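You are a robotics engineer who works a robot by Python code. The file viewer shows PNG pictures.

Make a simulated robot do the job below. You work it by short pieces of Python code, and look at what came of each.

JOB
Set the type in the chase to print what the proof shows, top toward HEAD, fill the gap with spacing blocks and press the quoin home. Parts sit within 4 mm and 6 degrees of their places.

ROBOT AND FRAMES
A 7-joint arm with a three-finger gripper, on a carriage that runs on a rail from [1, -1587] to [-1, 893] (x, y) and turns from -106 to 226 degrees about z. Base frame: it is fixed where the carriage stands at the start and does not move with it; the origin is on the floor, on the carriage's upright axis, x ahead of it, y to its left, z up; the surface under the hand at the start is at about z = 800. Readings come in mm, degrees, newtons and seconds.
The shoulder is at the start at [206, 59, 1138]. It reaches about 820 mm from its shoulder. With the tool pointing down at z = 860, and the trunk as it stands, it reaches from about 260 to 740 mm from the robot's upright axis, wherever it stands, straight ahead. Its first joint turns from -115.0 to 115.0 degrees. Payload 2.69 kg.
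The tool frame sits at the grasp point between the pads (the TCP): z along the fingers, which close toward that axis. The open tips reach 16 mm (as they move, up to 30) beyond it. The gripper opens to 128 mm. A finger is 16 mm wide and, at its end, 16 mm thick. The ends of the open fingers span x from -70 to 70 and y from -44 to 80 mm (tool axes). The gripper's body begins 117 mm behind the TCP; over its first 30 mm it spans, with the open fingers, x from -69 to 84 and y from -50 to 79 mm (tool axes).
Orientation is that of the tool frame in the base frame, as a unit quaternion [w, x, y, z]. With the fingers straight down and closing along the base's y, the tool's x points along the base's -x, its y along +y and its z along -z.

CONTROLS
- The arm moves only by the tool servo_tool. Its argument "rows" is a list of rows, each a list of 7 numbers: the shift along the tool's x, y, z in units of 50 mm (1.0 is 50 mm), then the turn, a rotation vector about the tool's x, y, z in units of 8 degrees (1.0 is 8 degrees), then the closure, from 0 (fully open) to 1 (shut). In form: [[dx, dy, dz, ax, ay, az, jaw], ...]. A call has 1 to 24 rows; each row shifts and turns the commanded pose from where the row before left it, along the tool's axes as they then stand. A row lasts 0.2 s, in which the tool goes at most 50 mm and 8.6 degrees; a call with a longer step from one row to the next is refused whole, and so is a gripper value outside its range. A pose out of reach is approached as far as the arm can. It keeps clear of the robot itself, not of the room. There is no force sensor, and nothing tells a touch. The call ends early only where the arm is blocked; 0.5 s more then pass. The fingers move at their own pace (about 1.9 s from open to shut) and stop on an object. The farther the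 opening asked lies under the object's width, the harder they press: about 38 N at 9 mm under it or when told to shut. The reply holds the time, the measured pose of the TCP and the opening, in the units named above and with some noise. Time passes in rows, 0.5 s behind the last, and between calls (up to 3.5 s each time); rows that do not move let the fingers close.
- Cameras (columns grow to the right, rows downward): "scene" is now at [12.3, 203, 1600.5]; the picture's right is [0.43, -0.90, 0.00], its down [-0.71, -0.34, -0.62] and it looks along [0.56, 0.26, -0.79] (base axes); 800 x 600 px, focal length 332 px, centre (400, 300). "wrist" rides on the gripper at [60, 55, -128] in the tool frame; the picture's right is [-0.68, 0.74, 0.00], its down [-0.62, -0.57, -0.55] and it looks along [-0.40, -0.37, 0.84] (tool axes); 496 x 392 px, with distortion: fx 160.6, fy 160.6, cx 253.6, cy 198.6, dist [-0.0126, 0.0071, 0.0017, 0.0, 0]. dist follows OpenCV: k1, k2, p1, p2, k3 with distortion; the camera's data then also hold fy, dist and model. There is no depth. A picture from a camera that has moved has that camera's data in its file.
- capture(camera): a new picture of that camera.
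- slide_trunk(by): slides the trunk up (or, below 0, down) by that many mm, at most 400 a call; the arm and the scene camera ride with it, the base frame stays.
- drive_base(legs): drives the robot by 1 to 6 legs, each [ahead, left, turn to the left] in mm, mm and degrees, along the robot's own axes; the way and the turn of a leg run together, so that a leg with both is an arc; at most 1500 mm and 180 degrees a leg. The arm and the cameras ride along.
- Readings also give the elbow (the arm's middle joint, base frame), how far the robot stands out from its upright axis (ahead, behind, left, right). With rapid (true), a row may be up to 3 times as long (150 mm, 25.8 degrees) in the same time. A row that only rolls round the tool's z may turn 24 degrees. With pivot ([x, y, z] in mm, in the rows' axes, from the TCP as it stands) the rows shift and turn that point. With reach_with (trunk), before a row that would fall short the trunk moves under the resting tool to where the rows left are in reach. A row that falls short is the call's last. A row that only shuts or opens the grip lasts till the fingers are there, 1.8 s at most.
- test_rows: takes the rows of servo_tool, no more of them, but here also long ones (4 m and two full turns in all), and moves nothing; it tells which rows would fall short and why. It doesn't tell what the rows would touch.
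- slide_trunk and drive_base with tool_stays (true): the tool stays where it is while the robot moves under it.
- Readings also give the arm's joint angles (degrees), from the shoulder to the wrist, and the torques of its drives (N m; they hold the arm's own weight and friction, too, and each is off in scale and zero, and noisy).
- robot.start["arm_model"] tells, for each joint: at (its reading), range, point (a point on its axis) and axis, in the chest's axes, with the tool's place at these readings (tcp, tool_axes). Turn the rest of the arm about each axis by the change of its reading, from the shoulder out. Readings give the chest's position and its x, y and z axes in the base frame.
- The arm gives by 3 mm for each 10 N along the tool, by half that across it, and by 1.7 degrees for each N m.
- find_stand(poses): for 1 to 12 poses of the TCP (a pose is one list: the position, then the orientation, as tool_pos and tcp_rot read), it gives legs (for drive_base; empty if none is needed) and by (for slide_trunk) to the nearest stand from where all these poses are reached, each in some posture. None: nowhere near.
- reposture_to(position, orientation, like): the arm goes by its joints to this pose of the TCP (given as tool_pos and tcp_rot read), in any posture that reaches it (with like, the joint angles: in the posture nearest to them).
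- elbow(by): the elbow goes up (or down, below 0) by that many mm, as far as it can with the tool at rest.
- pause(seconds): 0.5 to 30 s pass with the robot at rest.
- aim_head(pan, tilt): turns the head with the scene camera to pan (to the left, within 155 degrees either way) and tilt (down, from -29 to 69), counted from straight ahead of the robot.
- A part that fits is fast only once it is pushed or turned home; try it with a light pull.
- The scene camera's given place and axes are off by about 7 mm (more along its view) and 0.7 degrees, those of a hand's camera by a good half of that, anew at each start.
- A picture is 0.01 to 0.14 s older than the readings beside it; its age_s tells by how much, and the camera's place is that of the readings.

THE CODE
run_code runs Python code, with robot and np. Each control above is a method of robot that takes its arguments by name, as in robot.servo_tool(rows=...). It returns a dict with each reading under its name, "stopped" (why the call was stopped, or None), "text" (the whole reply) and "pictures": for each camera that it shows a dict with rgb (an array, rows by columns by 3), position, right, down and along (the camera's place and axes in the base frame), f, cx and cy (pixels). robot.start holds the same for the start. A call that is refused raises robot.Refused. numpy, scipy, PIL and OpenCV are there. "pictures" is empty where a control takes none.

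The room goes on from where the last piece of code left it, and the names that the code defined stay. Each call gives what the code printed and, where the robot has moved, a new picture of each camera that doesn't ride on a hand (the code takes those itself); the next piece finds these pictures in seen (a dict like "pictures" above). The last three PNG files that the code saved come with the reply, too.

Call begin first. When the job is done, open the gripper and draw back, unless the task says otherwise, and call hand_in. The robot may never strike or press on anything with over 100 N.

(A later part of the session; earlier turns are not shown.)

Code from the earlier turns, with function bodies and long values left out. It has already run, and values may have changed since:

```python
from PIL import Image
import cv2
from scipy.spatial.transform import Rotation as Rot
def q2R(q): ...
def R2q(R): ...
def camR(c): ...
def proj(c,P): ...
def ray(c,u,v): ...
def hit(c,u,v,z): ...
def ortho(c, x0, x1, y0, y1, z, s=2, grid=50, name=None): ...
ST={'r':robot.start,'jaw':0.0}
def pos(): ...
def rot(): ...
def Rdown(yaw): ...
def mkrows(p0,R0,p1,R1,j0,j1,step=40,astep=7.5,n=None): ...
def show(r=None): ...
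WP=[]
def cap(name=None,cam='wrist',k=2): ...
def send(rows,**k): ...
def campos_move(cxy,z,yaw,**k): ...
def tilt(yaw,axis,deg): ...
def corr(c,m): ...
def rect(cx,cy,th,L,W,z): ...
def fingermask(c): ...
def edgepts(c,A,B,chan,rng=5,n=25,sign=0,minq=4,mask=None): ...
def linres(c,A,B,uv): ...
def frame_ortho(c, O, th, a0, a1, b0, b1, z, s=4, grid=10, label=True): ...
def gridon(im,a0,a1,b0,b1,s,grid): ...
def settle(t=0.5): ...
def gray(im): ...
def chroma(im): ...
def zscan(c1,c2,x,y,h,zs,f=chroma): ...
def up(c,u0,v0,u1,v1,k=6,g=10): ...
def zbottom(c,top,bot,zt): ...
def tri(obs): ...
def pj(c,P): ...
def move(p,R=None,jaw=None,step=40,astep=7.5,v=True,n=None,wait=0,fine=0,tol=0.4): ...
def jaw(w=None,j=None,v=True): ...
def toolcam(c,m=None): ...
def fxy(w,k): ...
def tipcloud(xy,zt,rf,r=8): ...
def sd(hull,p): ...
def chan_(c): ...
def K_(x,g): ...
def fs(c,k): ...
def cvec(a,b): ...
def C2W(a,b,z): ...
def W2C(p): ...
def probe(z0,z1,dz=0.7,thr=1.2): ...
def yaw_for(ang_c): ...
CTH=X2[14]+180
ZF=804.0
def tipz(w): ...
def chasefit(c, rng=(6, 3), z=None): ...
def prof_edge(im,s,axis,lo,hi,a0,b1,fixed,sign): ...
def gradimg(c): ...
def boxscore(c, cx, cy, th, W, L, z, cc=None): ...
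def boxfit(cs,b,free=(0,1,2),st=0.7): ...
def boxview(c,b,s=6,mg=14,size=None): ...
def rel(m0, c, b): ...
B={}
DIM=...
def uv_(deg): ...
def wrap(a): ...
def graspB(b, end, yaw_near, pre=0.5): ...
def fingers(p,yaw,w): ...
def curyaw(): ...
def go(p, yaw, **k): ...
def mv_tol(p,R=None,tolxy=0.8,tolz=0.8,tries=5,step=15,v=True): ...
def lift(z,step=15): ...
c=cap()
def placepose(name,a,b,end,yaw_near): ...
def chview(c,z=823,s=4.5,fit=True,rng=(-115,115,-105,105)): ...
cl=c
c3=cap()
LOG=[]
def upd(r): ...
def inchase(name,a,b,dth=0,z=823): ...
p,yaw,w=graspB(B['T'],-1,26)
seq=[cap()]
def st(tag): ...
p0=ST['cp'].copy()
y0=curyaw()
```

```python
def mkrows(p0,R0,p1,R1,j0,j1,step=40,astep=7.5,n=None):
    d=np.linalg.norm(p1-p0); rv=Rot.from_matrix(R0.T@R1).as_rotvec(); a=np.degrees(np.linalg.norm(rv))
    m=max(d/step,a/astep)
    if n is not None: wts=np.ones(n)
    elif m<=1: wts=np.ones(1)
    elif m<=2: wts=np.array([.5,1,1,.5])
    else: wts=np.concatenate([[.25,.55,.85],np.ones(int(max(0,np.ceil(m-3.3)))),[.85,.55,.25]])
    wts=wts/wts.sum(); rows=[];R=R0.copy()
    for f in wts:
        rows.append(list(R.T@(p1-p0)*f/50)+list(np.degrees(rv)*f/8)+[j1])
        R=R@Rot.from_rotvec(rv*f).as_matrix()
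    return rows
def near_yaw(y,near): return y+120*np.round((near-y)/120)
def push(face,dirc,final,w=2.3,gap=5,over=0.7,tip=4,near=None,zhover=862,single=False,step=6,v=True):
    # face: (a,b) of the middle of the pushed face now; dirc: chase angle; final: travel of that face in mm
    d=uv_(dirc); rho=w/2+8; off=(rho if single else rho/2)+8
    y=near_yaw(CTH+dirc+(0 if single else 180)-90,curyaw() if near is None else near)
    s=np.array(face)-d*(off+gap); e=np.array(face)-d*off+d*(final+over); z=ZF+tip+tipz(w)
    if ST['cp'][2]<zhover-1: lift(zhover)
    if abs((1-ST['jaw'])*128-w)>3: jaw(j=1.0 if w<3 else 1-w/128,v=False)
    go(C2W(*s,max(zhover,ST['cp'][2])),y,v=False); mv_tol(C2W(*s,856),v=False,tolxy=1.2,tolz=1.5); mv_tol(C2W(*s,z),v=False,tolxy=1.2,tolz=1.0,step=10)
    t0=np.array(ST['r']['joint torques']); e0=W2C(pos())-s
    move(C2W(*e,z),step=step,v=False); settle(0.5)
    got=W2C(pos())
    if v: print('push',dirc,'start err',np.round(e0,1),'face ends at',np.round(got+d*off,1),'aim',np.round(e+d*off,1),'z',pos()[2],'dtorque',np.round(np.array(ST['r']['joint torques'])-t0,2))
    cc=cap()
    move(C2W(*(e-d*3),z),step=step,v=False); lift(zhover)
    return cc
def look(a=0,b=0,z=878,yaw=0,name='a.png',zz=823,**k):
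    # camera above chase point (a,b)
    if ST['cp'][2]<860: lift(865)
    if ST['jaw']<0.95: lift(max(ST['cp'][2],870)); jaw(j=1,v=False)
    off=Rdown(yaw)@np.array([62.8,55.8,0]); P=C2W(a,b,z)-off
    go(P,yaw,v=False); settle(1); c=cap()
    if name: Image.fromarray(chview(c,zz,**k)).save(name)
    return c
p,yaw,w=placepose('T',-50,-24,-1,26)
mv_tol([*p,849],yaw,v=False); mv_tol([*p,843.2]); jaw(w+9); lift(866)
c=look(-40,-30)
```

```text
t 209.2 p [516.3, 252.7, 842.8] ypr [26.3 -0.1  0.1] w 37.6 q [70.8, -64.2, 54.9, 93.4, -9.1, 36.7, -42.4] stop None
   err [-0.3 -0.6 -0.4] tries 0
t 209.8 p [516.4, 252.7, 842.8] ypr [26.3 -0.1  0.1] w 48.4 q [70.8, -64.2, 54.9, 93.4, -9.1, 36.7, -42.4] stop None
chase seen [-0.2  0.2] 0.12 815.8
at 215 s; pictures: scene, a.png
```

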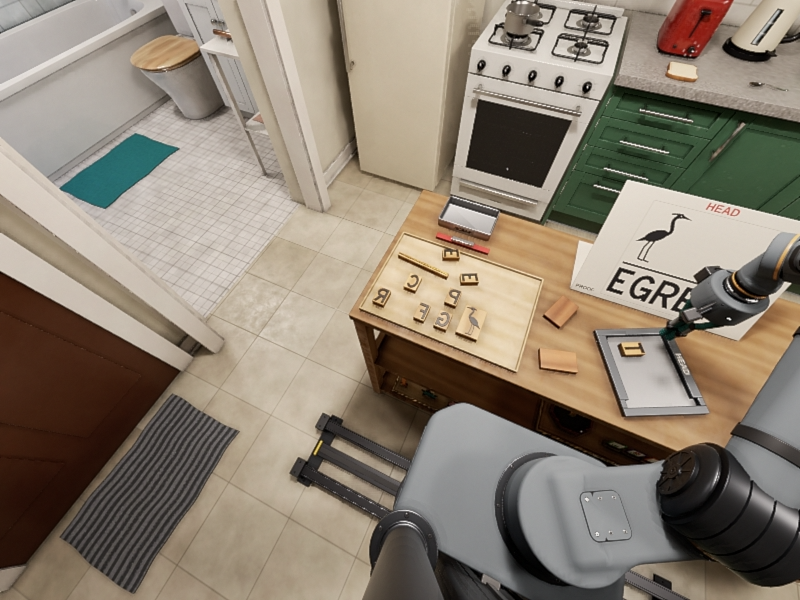

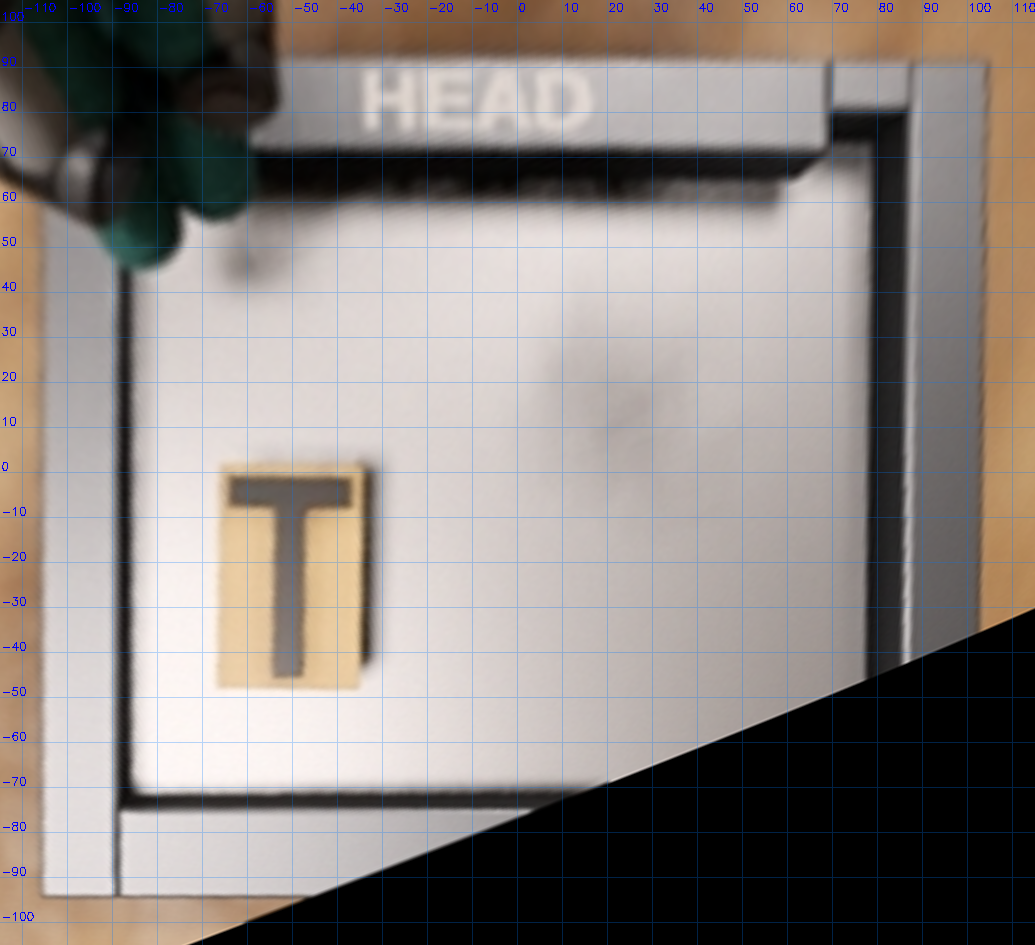

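```python
push((-50.6,1.6),270,27.3,near=0)
push((-34.8,-50.4),180,24,near=0)
c=look(-50,-40)
```

```text
push 270 start err [-0.1 -0.9] face ends at [-50.8 -26.2] aim [-50.6 -26.4] z 835.6 dtorque [-1.28 -1.42  1.2   0.66  0.4   0.35  0.01]
push 180 start err [ 0.2 -1. ] face ends at [-57.4 -51.9] aim [-59.5 -50.4] z 835.8 dtorque [-1.23 -0.74 -1.13 -1.86  0.23 -0.76 -0.02]
chase seen [ 0.4 -0.4] 0.18 816.7
at 238 s; pictures: scene, a.png
```

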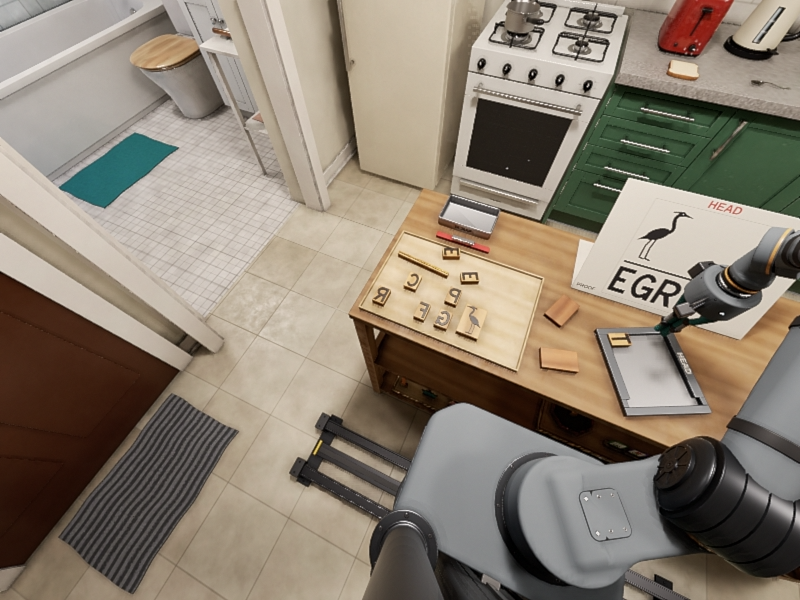

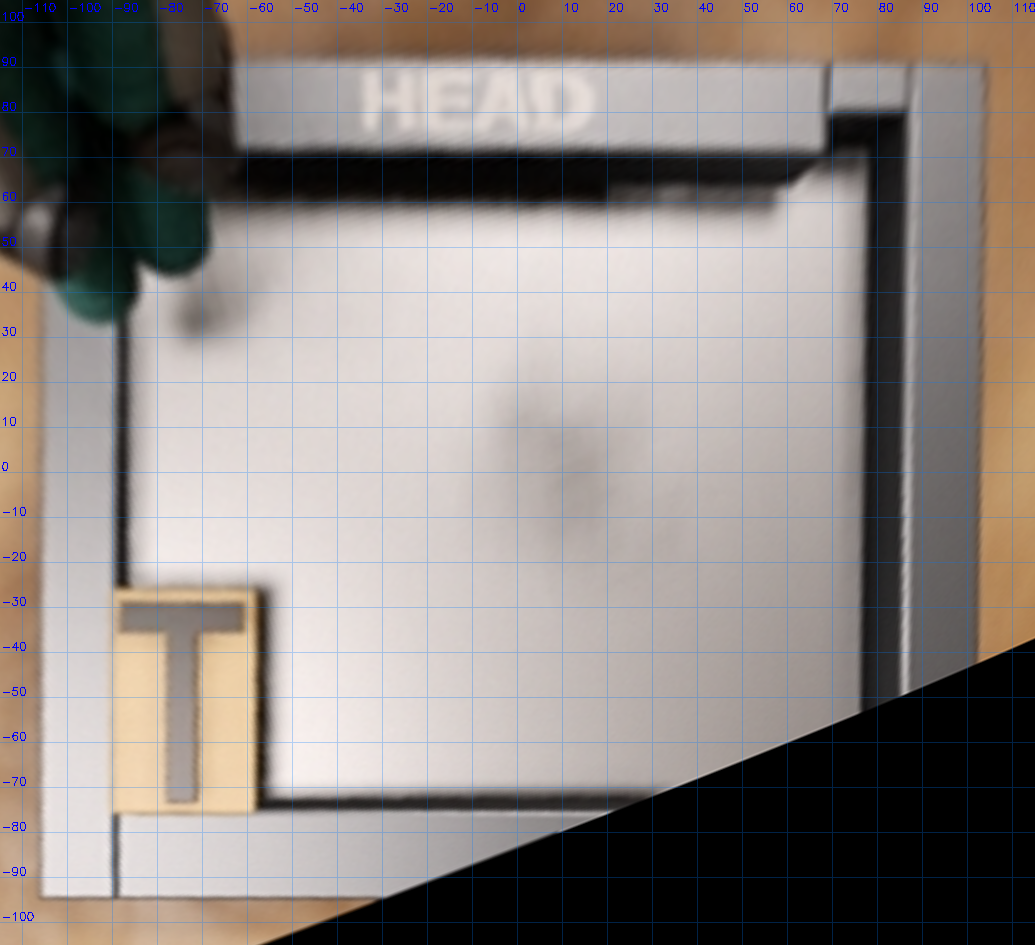

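```python
def hover(name,end,near,z=868,extra=14,gr=None):
    p,yaw,w=(gr or graspB)(B[name],end,near)
    lift(max(ST['cp'][2],885)); jaw(w+extra,v=False)
    go([*p,890],yaw,v=False); mv_tol([*p,z],yaw,tolxy=1.5,tolz=2); c=cap()
    b=B[name]; hs=max(b[3],b[4])/2+32
    im=boxview(c,b,size=(hs,hs),s=int(800/hs/2))
    s=int(800/hs/2)
    for f in fingers(p,yaw,w+extra):
        d=f-b[:2]; cv2.circle(im,(int((hs+d@uv_(b[2]))*s),int((hs-d@uv_(b[2]+90))*s)),8*s,(0,0,255),1)
    im=gridon(im,-hs,hs,-hs,hs,s,10)
    Image.fromarray(im).save('a.png'); return c
def shift(name,da,db,dth=0):
    b=B[name]; b[:2]+=da*uv_(b[2])+db*uv_(b[2]+90); b[2]+=dth
c=hover('E2',1,-96)
```

```text
t 247.1 p [552.0, 695.0, 868.9] ypr [-96.   0.   0.] w 49.8 q [23.1, -64.6, 61.0, 70.4, -15.2, 56.9, 122.6] stop None
   err [ 0.9 -0.4  0.9] tries 2
at 247 s; pictures: scene, a.png
```

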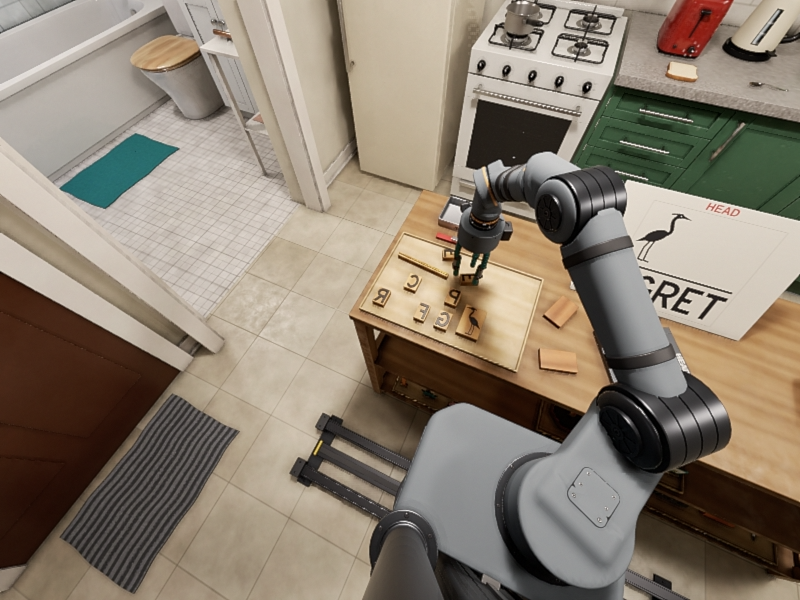

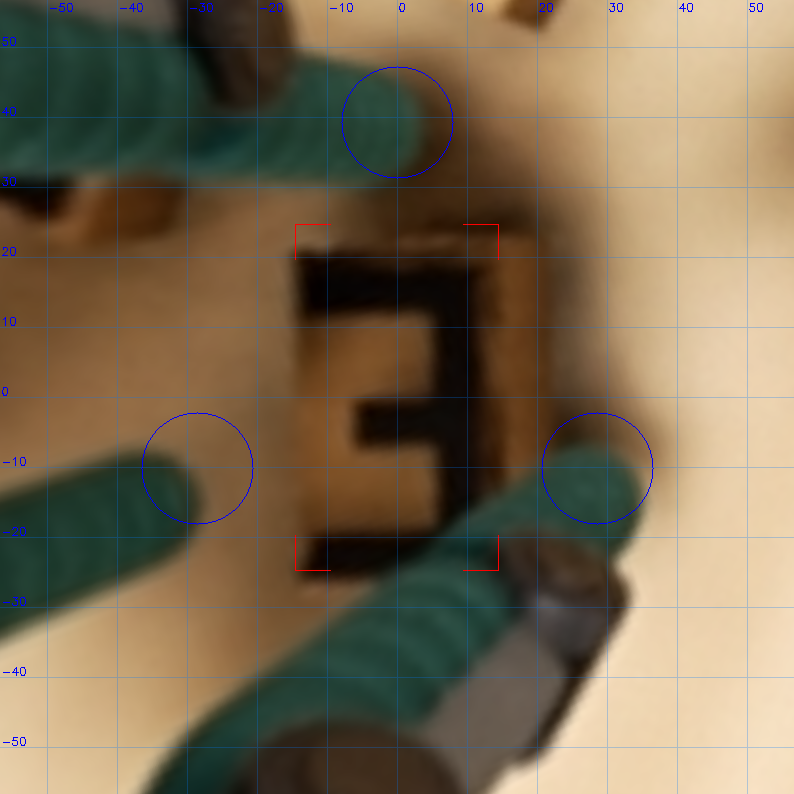

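```python
HOLD={}
def grab(name,end,tipsz=810,under=9,gr=None):
    p,yaw,w=(gr or graspB)(B[name],end,curyaw())
    z=tipsz+tipz(w)
    mv_tol([*p,max(z+20,858)],yaw,v=False,tolxy=1,tolz=2); mv_tol([*p,z],v=False,tolxy=1.2,tolz=1.0,step=10)
    jaw(w+4,v=False); jaw(max(0,w-under),v=False); settle(); 
    HOLD.update(name=name,end=end,yaw=yaw,th=B[name][2],z=pos()[2],w=ST['r']['gripper_width'],w0=w,c0=cap())
    print('grab',name,'expected',round(w,1),'got',HOLD['w'],'at',np.round(pos()-[*p,z],1))
    lift(z+8,5); settle(); HOLD['c1']=cap(); print('lifted w',ST['r']['gripper_width'])
    return abs(ST['r']['gripper_width']-w)<4
def carry(p,yaw,z=880,step=25):
    lift(z,12); p0=ST['cp'].copy(); y0=curyaw(); p1=np.array([*p,z]); n=int(max(1,np.ceil(abs(yaw-y0)/100)))
    for i in range(1,n+1):
        move(p0+(p1-p0)*i/n,y0+(yaw-y0)*i/n,step=step,astep=6,v=False)
        if abs(ST['r']['gripper_width']-HOLD['w'])>1.5: print('WIDTH CHANGED',ST['r']['gripper_width']); return False
    return True
def setdown(name,a,b,zfloor=805,opening=9,gr=None):
    yaw=wrap(HOLD['yaw']+CTH-HOLD['th'])
    bb=[*C2W(a,b,0)[:2],CTH,*DIM[name],823]; p,yaw,w=(gr or graspB)(bb,HOLD['end'],yaw,pre=0)
    if not carry(p,yaw): return False
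    z=HOLD['z']-zfloor+ZF
    mv_tol([*p,z+19],yaw,v=False,tolxy=1,tolz=2,step=10); HOLD['c2']=cap()
    if abs(ST['r']['gripper_width']-HOLD['w'])>1.5: print('WIDTH CHANGED',ST['r']['gripper_width']); return False
    t0=np.array(ST['r']['joint torques'])
    mv_tol([*p,z],tolxy=1.2,tolz=0.9,step=6,tries=3); print('dtorque',np.round(np.array(ST['r']['joint torques'])-t0,2)); HOLD['c3']=cap()
    jaw(w+opening,v=False); lift(868,10); return True
def holdpics(name='b.png'): Image.fromarray(np.hstack([up(HOLD[k],205,130,305,230,k=4,g=20) for k in('c0','c1','c2','c3') if k in HOLD])).save(name)
shift('E2',0,-2.7)
if grab('E2',1):
    if setdown('E2',-19,-47.5): c=look(-30,-40)
holdpics()
```

```text
grab E2 expected 36.0 got 36.5 at [ 0.3 -0.3  0.1]
lifted w 36.5
t 268.4 p [484.0, 250.3, 838.3] ypr [86.2 -0.2  0.3] w 36.5 q [71.2, -63.5, 53.0, 102.9, -6.7, 28.3, -101.3] stop None
   err [ 0.4  0.3 -0.2] tries 1
dtorque [ 0.24  0.    0.09 -0.2  -0.01  0.07  0.02]
chase seen [-0.6 -0.4] 0.1 815.0
at 277 s; pictures: scene, a.png, b.png
```

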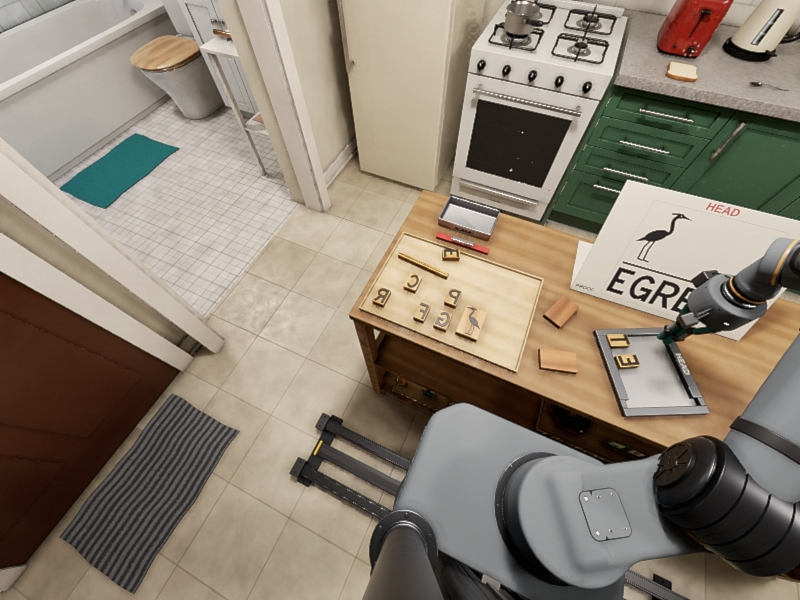

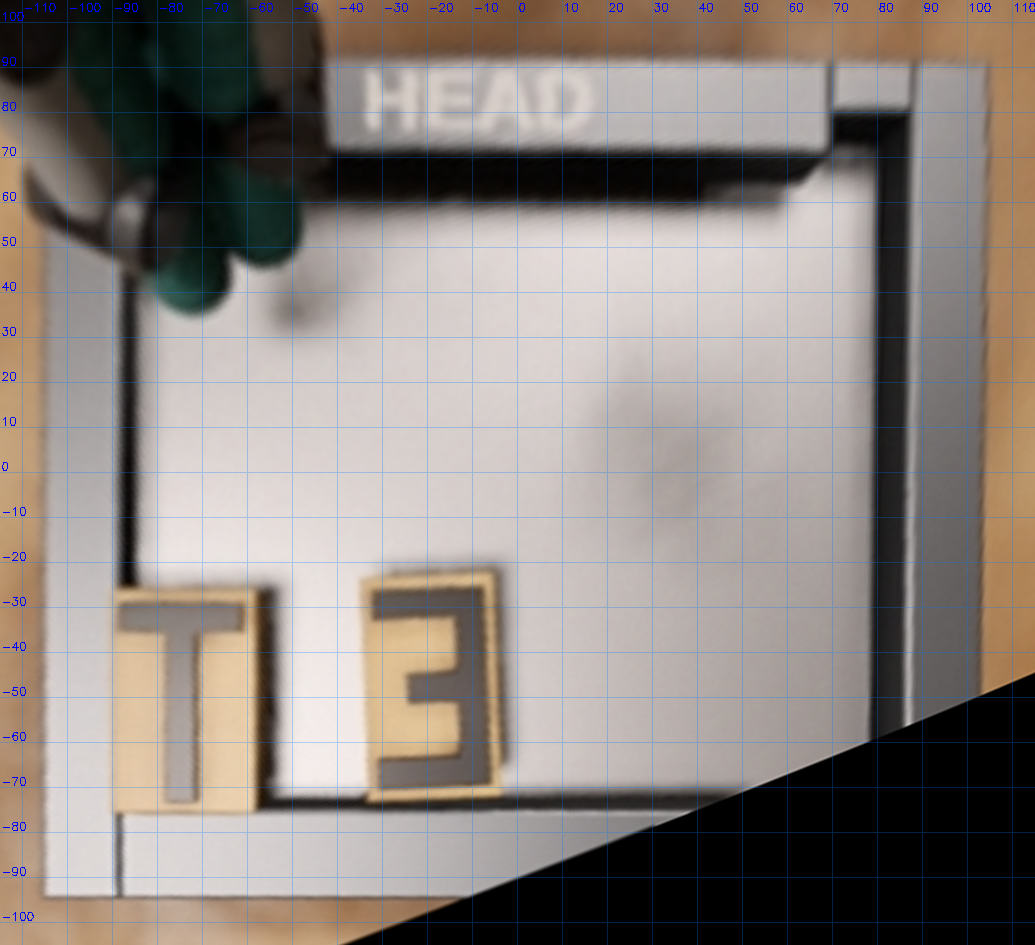

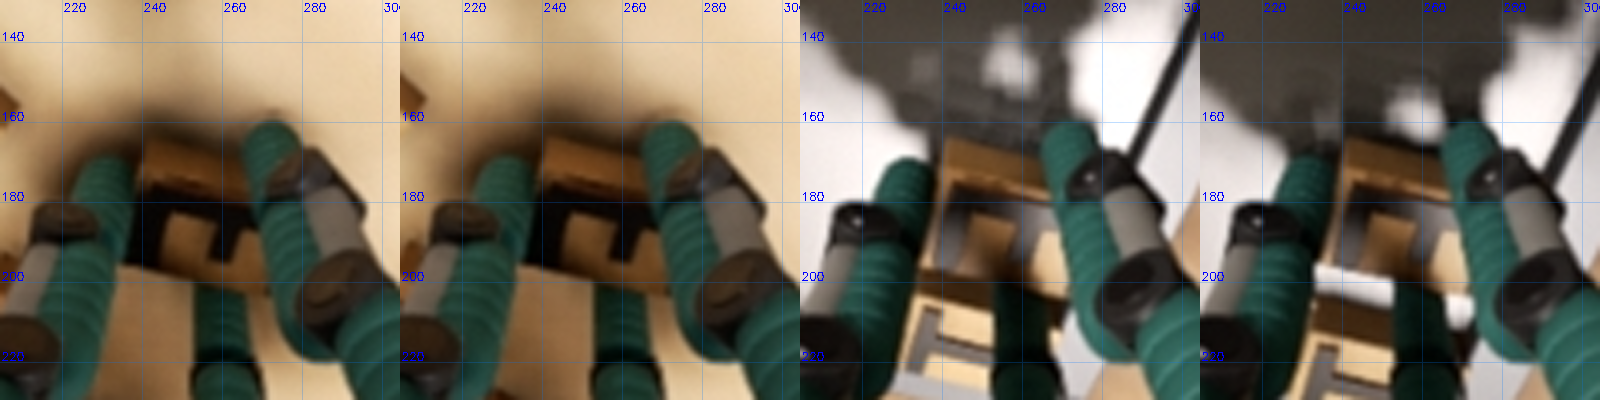

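```python
push((-20.3,-22.7),270,2.8,near=0)
push((-4.4,-50.3),180,24.1,near=0)
c=look(-30,-40,name='b.png')
c=hover('R',-1,30)
```

```text
push 270 start err [-0.5 -0.2] face ends at [-21.3 -26. ] aim [-20.3 -26.2] z 835.7 dtorque [ 0.04 -0.05  0.31  0.06  0.03 -0.12  0.01]
push 180 start err [-0.6  0.2] face ends at [-27.9 -50.8] aim [-29.2 -50.3] z 836.0 dtorque [-0.05  0.07 -0.55 -0.29  0.03 -0.12 -0.04]
chase seen [1.  0.4] 0.19 817.7
t 307.0 p [393.8, 888.5, 868.8] ypr [-29.2  -0.2   0.1] w 54.4 q [-1.1, -66.8, 63.0, 66.3, -16.1, 59.2, 81.5] stop None
   err [-0.5 -0.6  0.8] tries 1
at 307 s; pictures: scene, b.png, a.png
```

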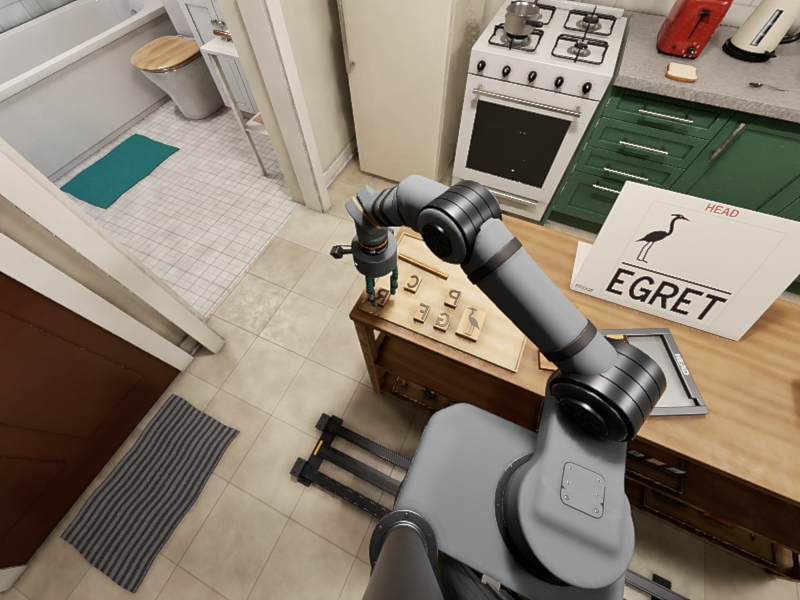

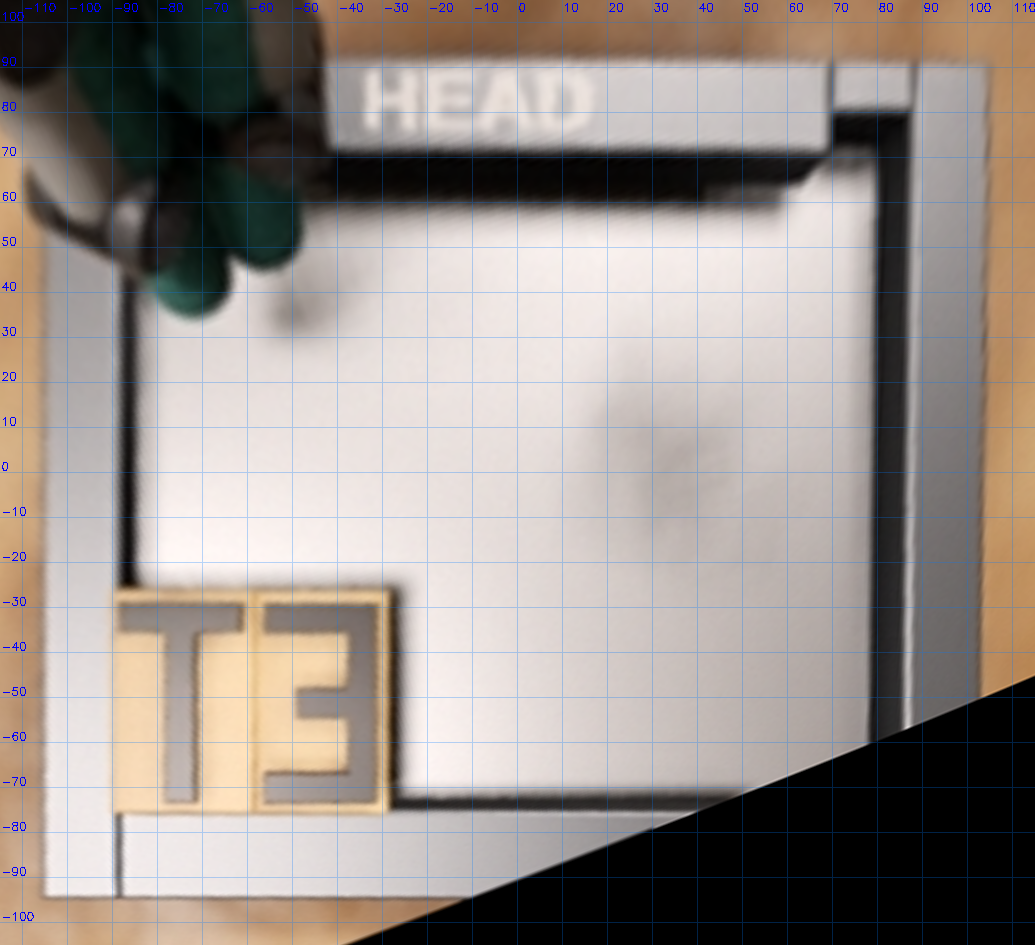

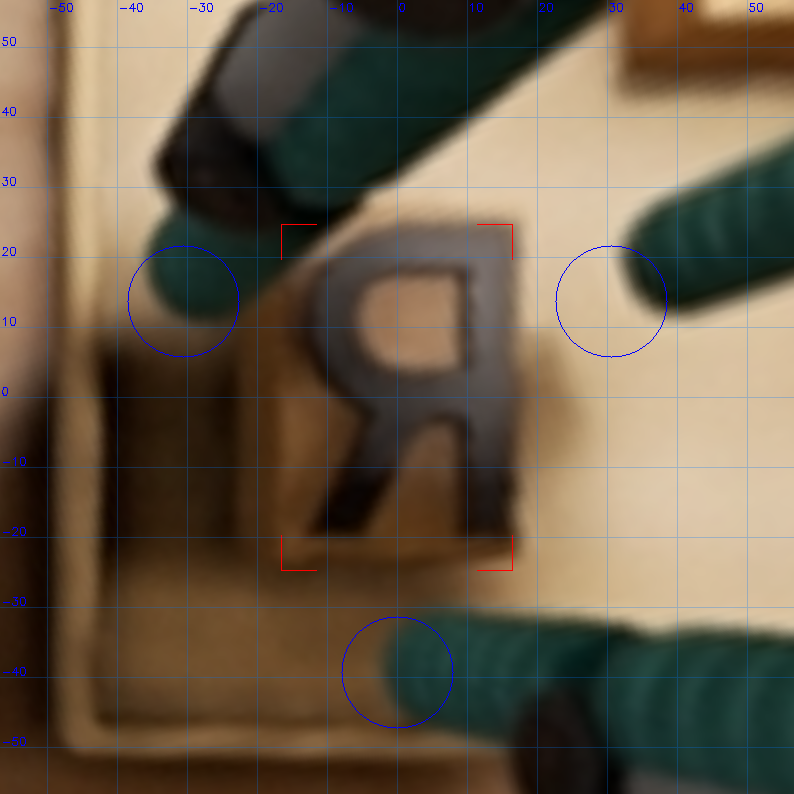

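```python
shift('R',0.2,1.8)
c=hover('R',1,30,extra=11)
if grab('R',1):
    if setdown('R',12.5,-47.5): c=look(-10,-40)
holdpics()
```

```text
t 313.8 p [404.9, 889.4, 866.7] ypr [30.6 -0.2  0.2] w 51.7 q [-3.6, -62.5, 62.1, 68.5, -15.2, 57.4, 20.4] stop None
   err [ 0.8  0.4 -1.3] tries 1
grab R expected 40.6 got 40.8 at [ 0.  -0.3  0.6]
lifted w 40.8
t 338.7 p [454.5, 237.8, 839.9] ypr [-33.6   0.1   0.1] w 40.8 q [67.8, -56.9, 46.8, 114.6, -5.2, 21.7, 17.1] stop None
   err [ 0.1 -0.3  0.8] tries 2
dtorque [-0.17  0.04 -0.34  0.07  0.   -0.03  0.05]
chase seen [-0.4  0.1] 0.09 815.7
at 346 s; pictures: scene, a.png, b.png
```

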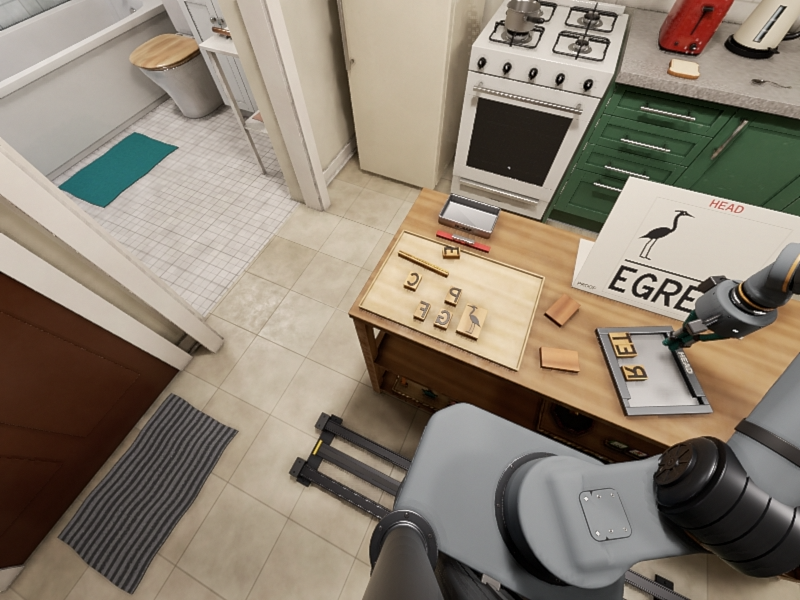

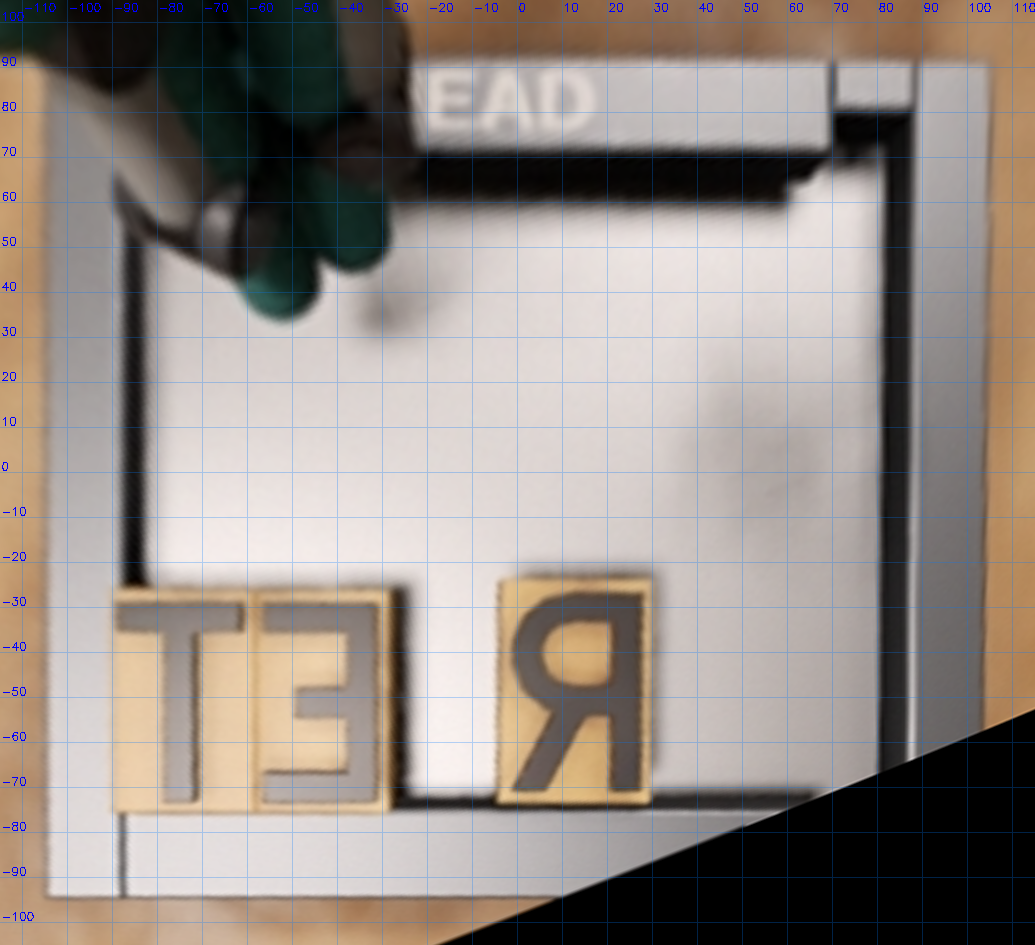

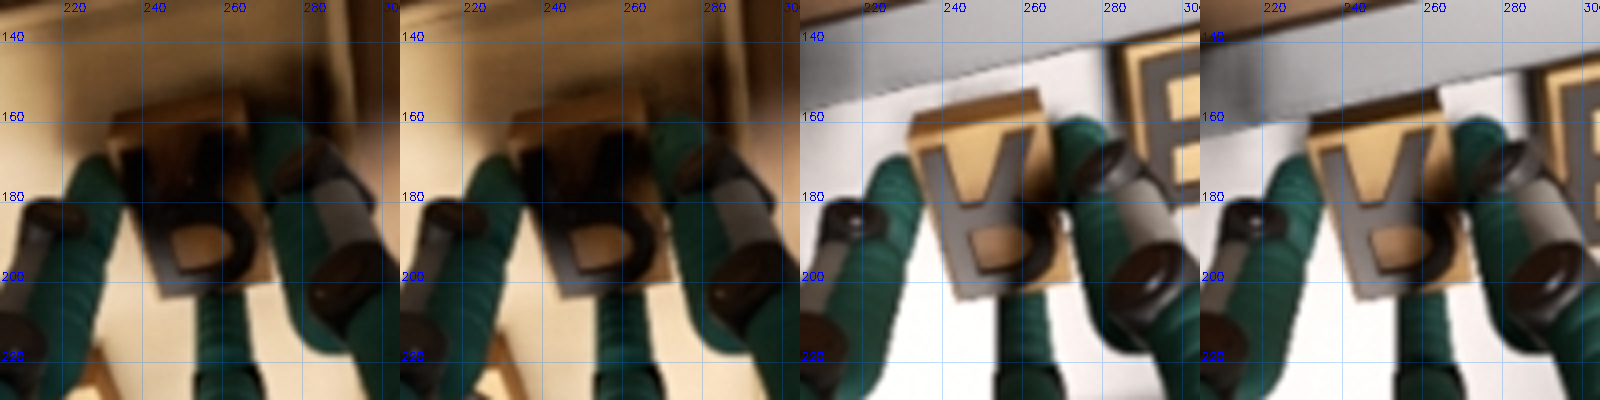

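```python
push((12.5,-23.8),270,1.7,near=0)
push((29.5,-50.3),180,24.2,near=0)
c=look(-10,-40,name='b.png')
c=hover('G',1,30,extra=9)
```

```text
push 270 start err [ 0.5 -0.1] face ends at [ 11.8 -25.4] aim [ 12.5 -26.2] z 835.2 dtorque [ 0.12  0.12 -0.13  0.01 -0.05  0.03 -0.02]
push 180 start err [-0.7  0.8] face ends at [  4.7 -50.6] aim [  4.6 -50.3] z 836.5 dtorque [-0.65 -0.36 -0.9  -1.29  0.11 -0.51  0.02]
chase seen [0.6 0.4] 0.11 815.8
t 376.6 p [402.7, 706.1, 869.3] ypr [30.5 -0.   0.1] w 53.0 q [25.9, -83.9, 46.0, 101.9, -9.3, 37.1, 18.0] stop None
   err [0.  0.1 1.3] tries 0
at 377 s; pictures: scene, b.png, a.png
```

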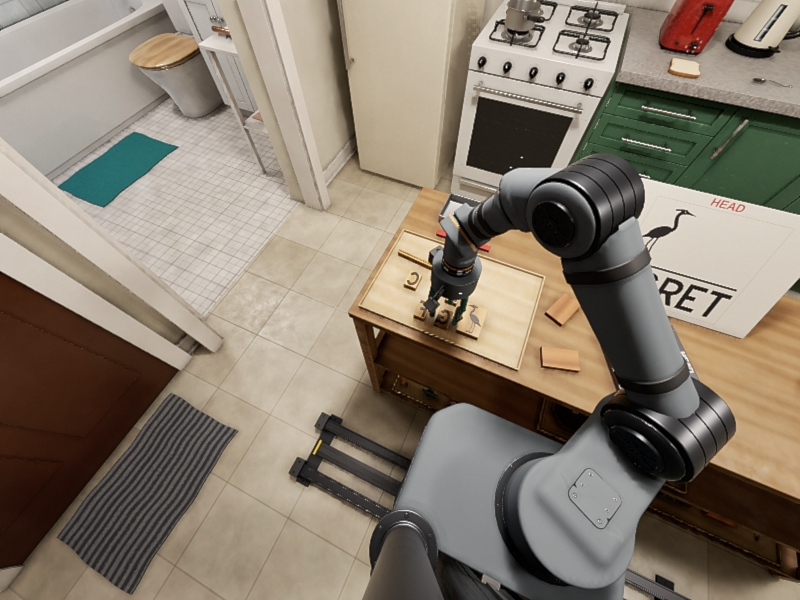

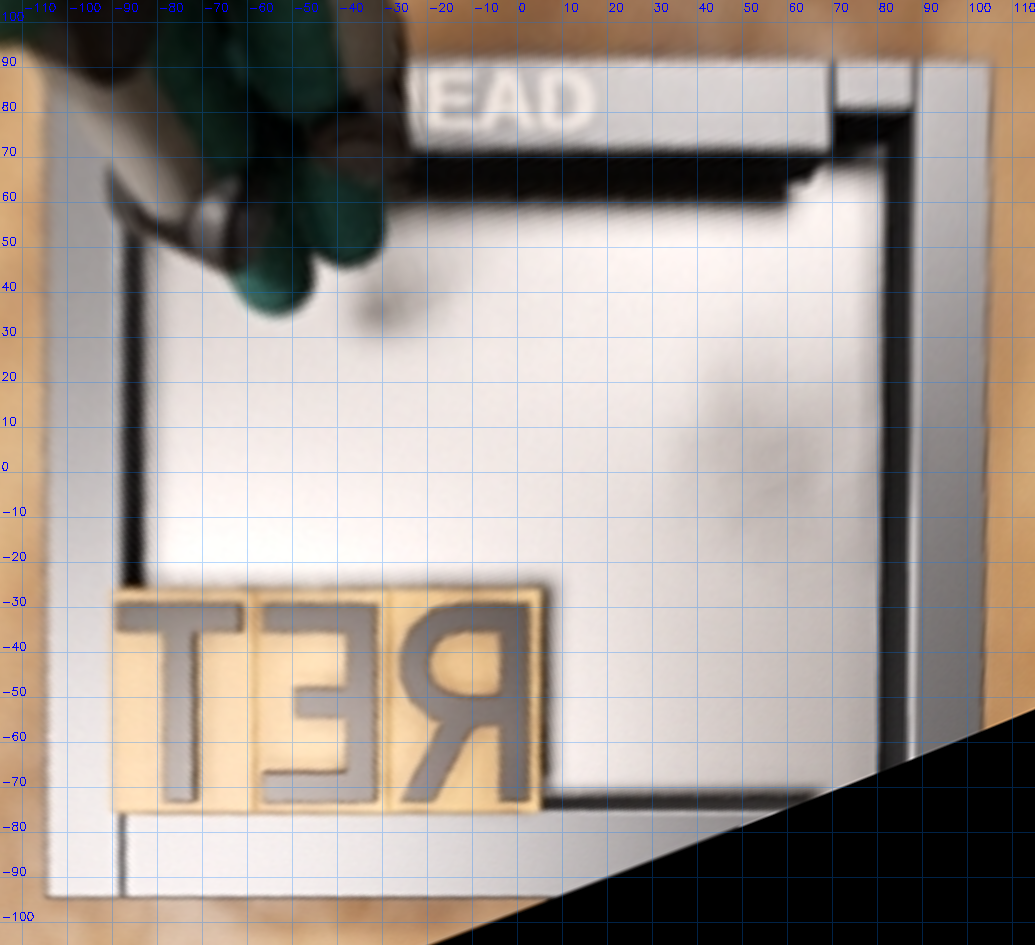

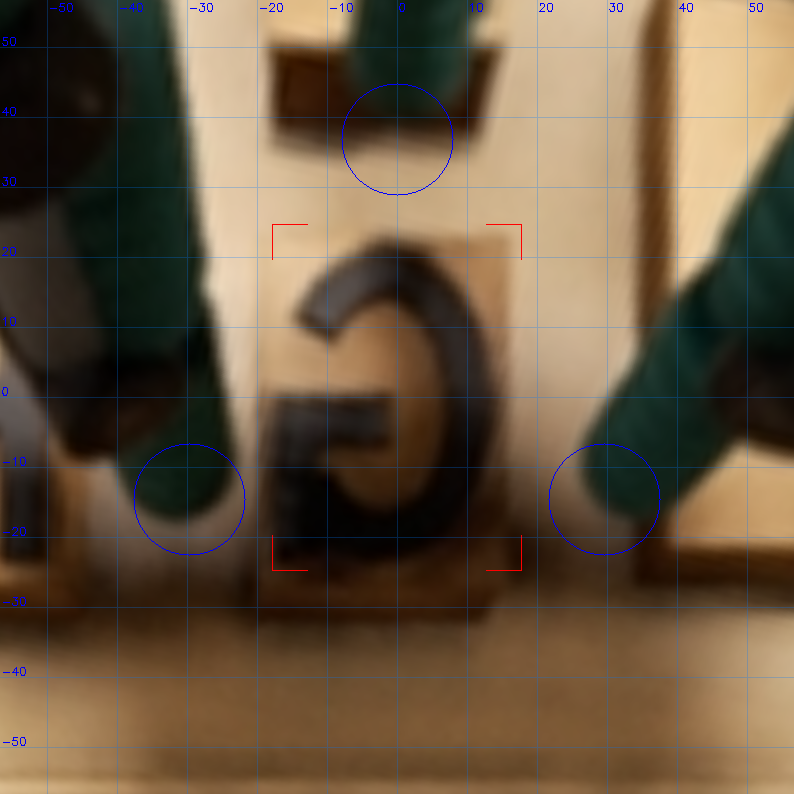

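```python
DIM['G']=(35.8,49.6); B['G'][3:5]=DIM['G']; shift('G',-1.9,-1.7)
if grab('G',1):
    if setdown('G',26,2): c=look(15,-25)
holdpics()
```

```text
grab G expected 43.8 got 43.1 at [-1.4 -0.   0.8]
lifted w 43.1
t 396.5 p [463.7, 189.4, 840.2] ypr [-33.4   0.    0. ] w 43.1 q [72.5, -55.5, 50.1, 105.0, -7.3, 28.8, 9.2] stop None
   err [0.1 0.3 0.8] tries 0
dtorque [ 0.14  0.48 -0.38  0.38 -0.01  0.03 -0.01]
chase seen [-0.6  0.6] 0.12 816.3
at 403 s; pictures: scene, a.png, b.png
```

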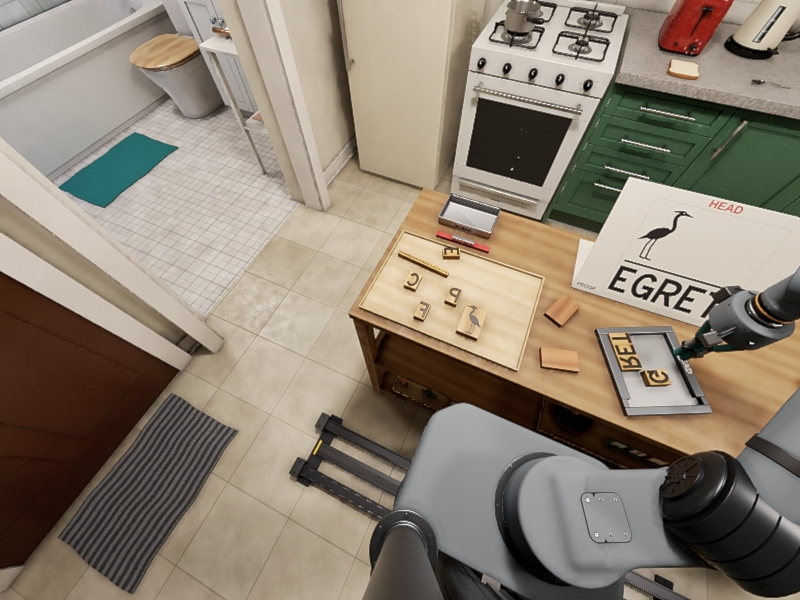

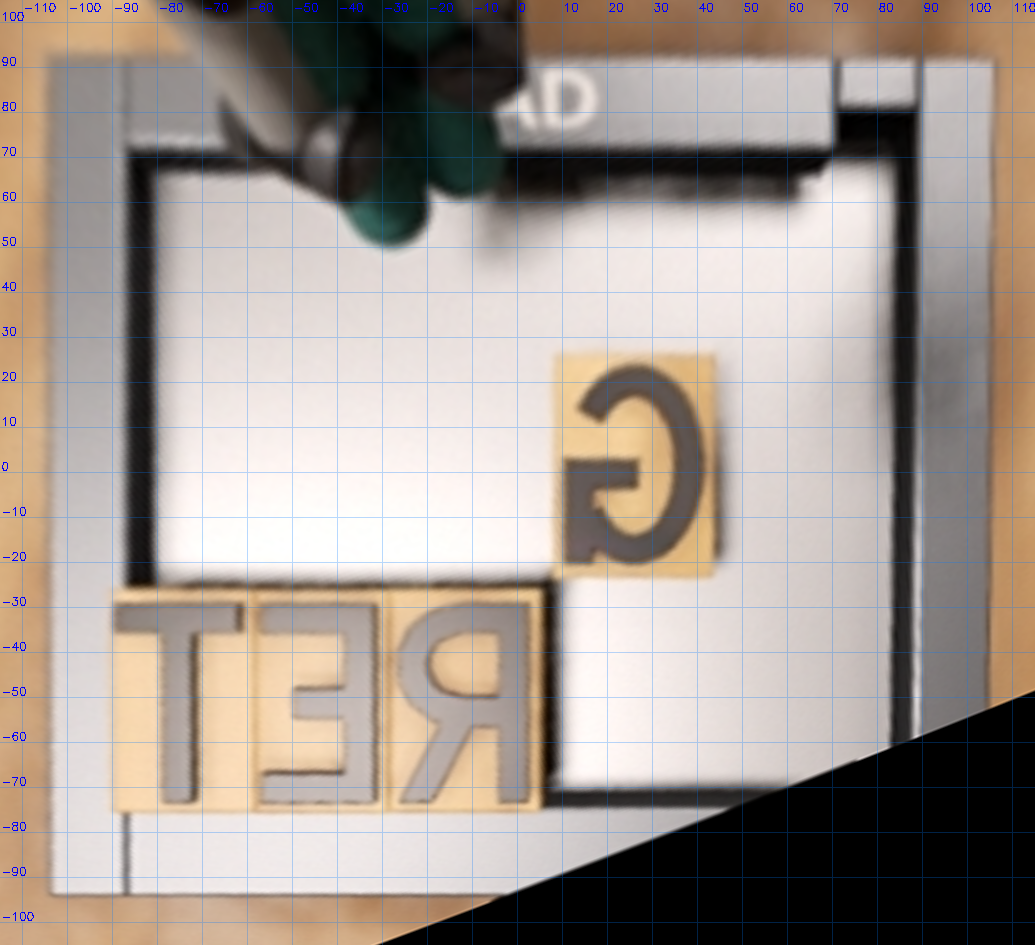

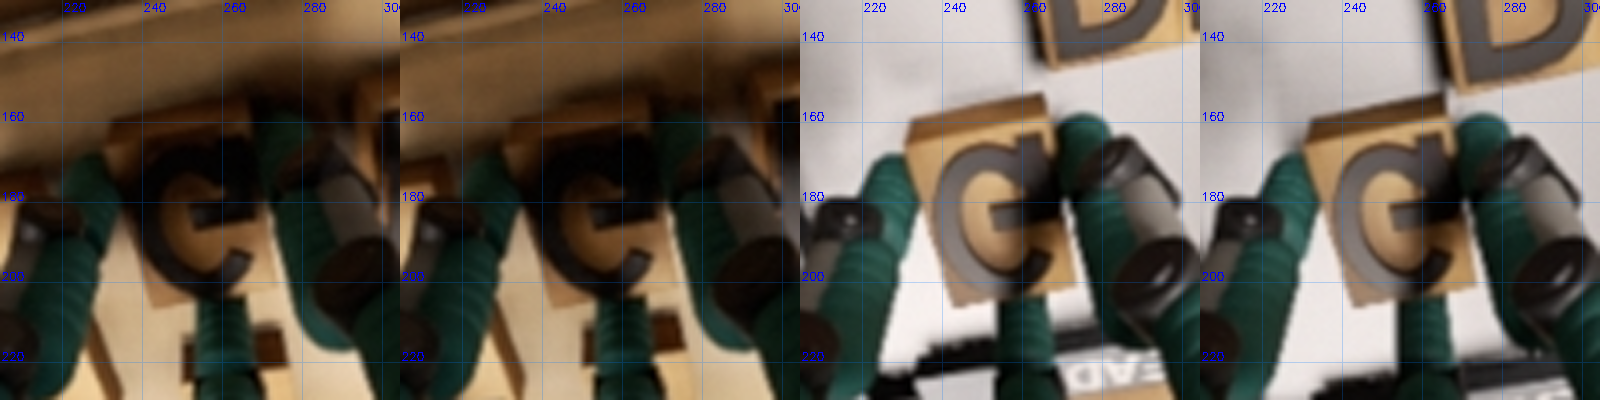

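```python
push((25.9,26.3),270,51.8,near=0)
push((43.8,-50.3),180,2.4,near=0,gap=5)
c=look(20,-40,name='b.png')
DIM['E1']=(29.8,49.6); B['E1'][3:5]=DIM['E1']
c=hover('E1',1,-96,extra=12)
```

```text
push 270 start err [-0.2 -0. ] face ends at [ 25.4 -26.5] aim [ 25.9 -26.2] z 835.3 dtorque [ 0.31  0.06  1.34  0.5   0.    0.   -0.01]
push 180 start err [-1.1  0.1] face ends at [ 39.6 -49.9] aim [ 40.7 -50.3] z 834.4 dtorque [-1.   -0.66 -0.78 -1.01  0.08 -0.41 -0.01]
chase seen [-0.8  0.5] 0.15 815.4
t 433.2 p [610.5, 769.0, 866.8] ypr [-96.3   0.    0. ] w 49.0 q [-5.9, -31.8, 67.7, 51.4, -19.8, 71.6, 114.5] stop None
   err [-0.8  0.2 -1.2] tries 0
at 433 s; pictures: scene, b.png, a.png
```

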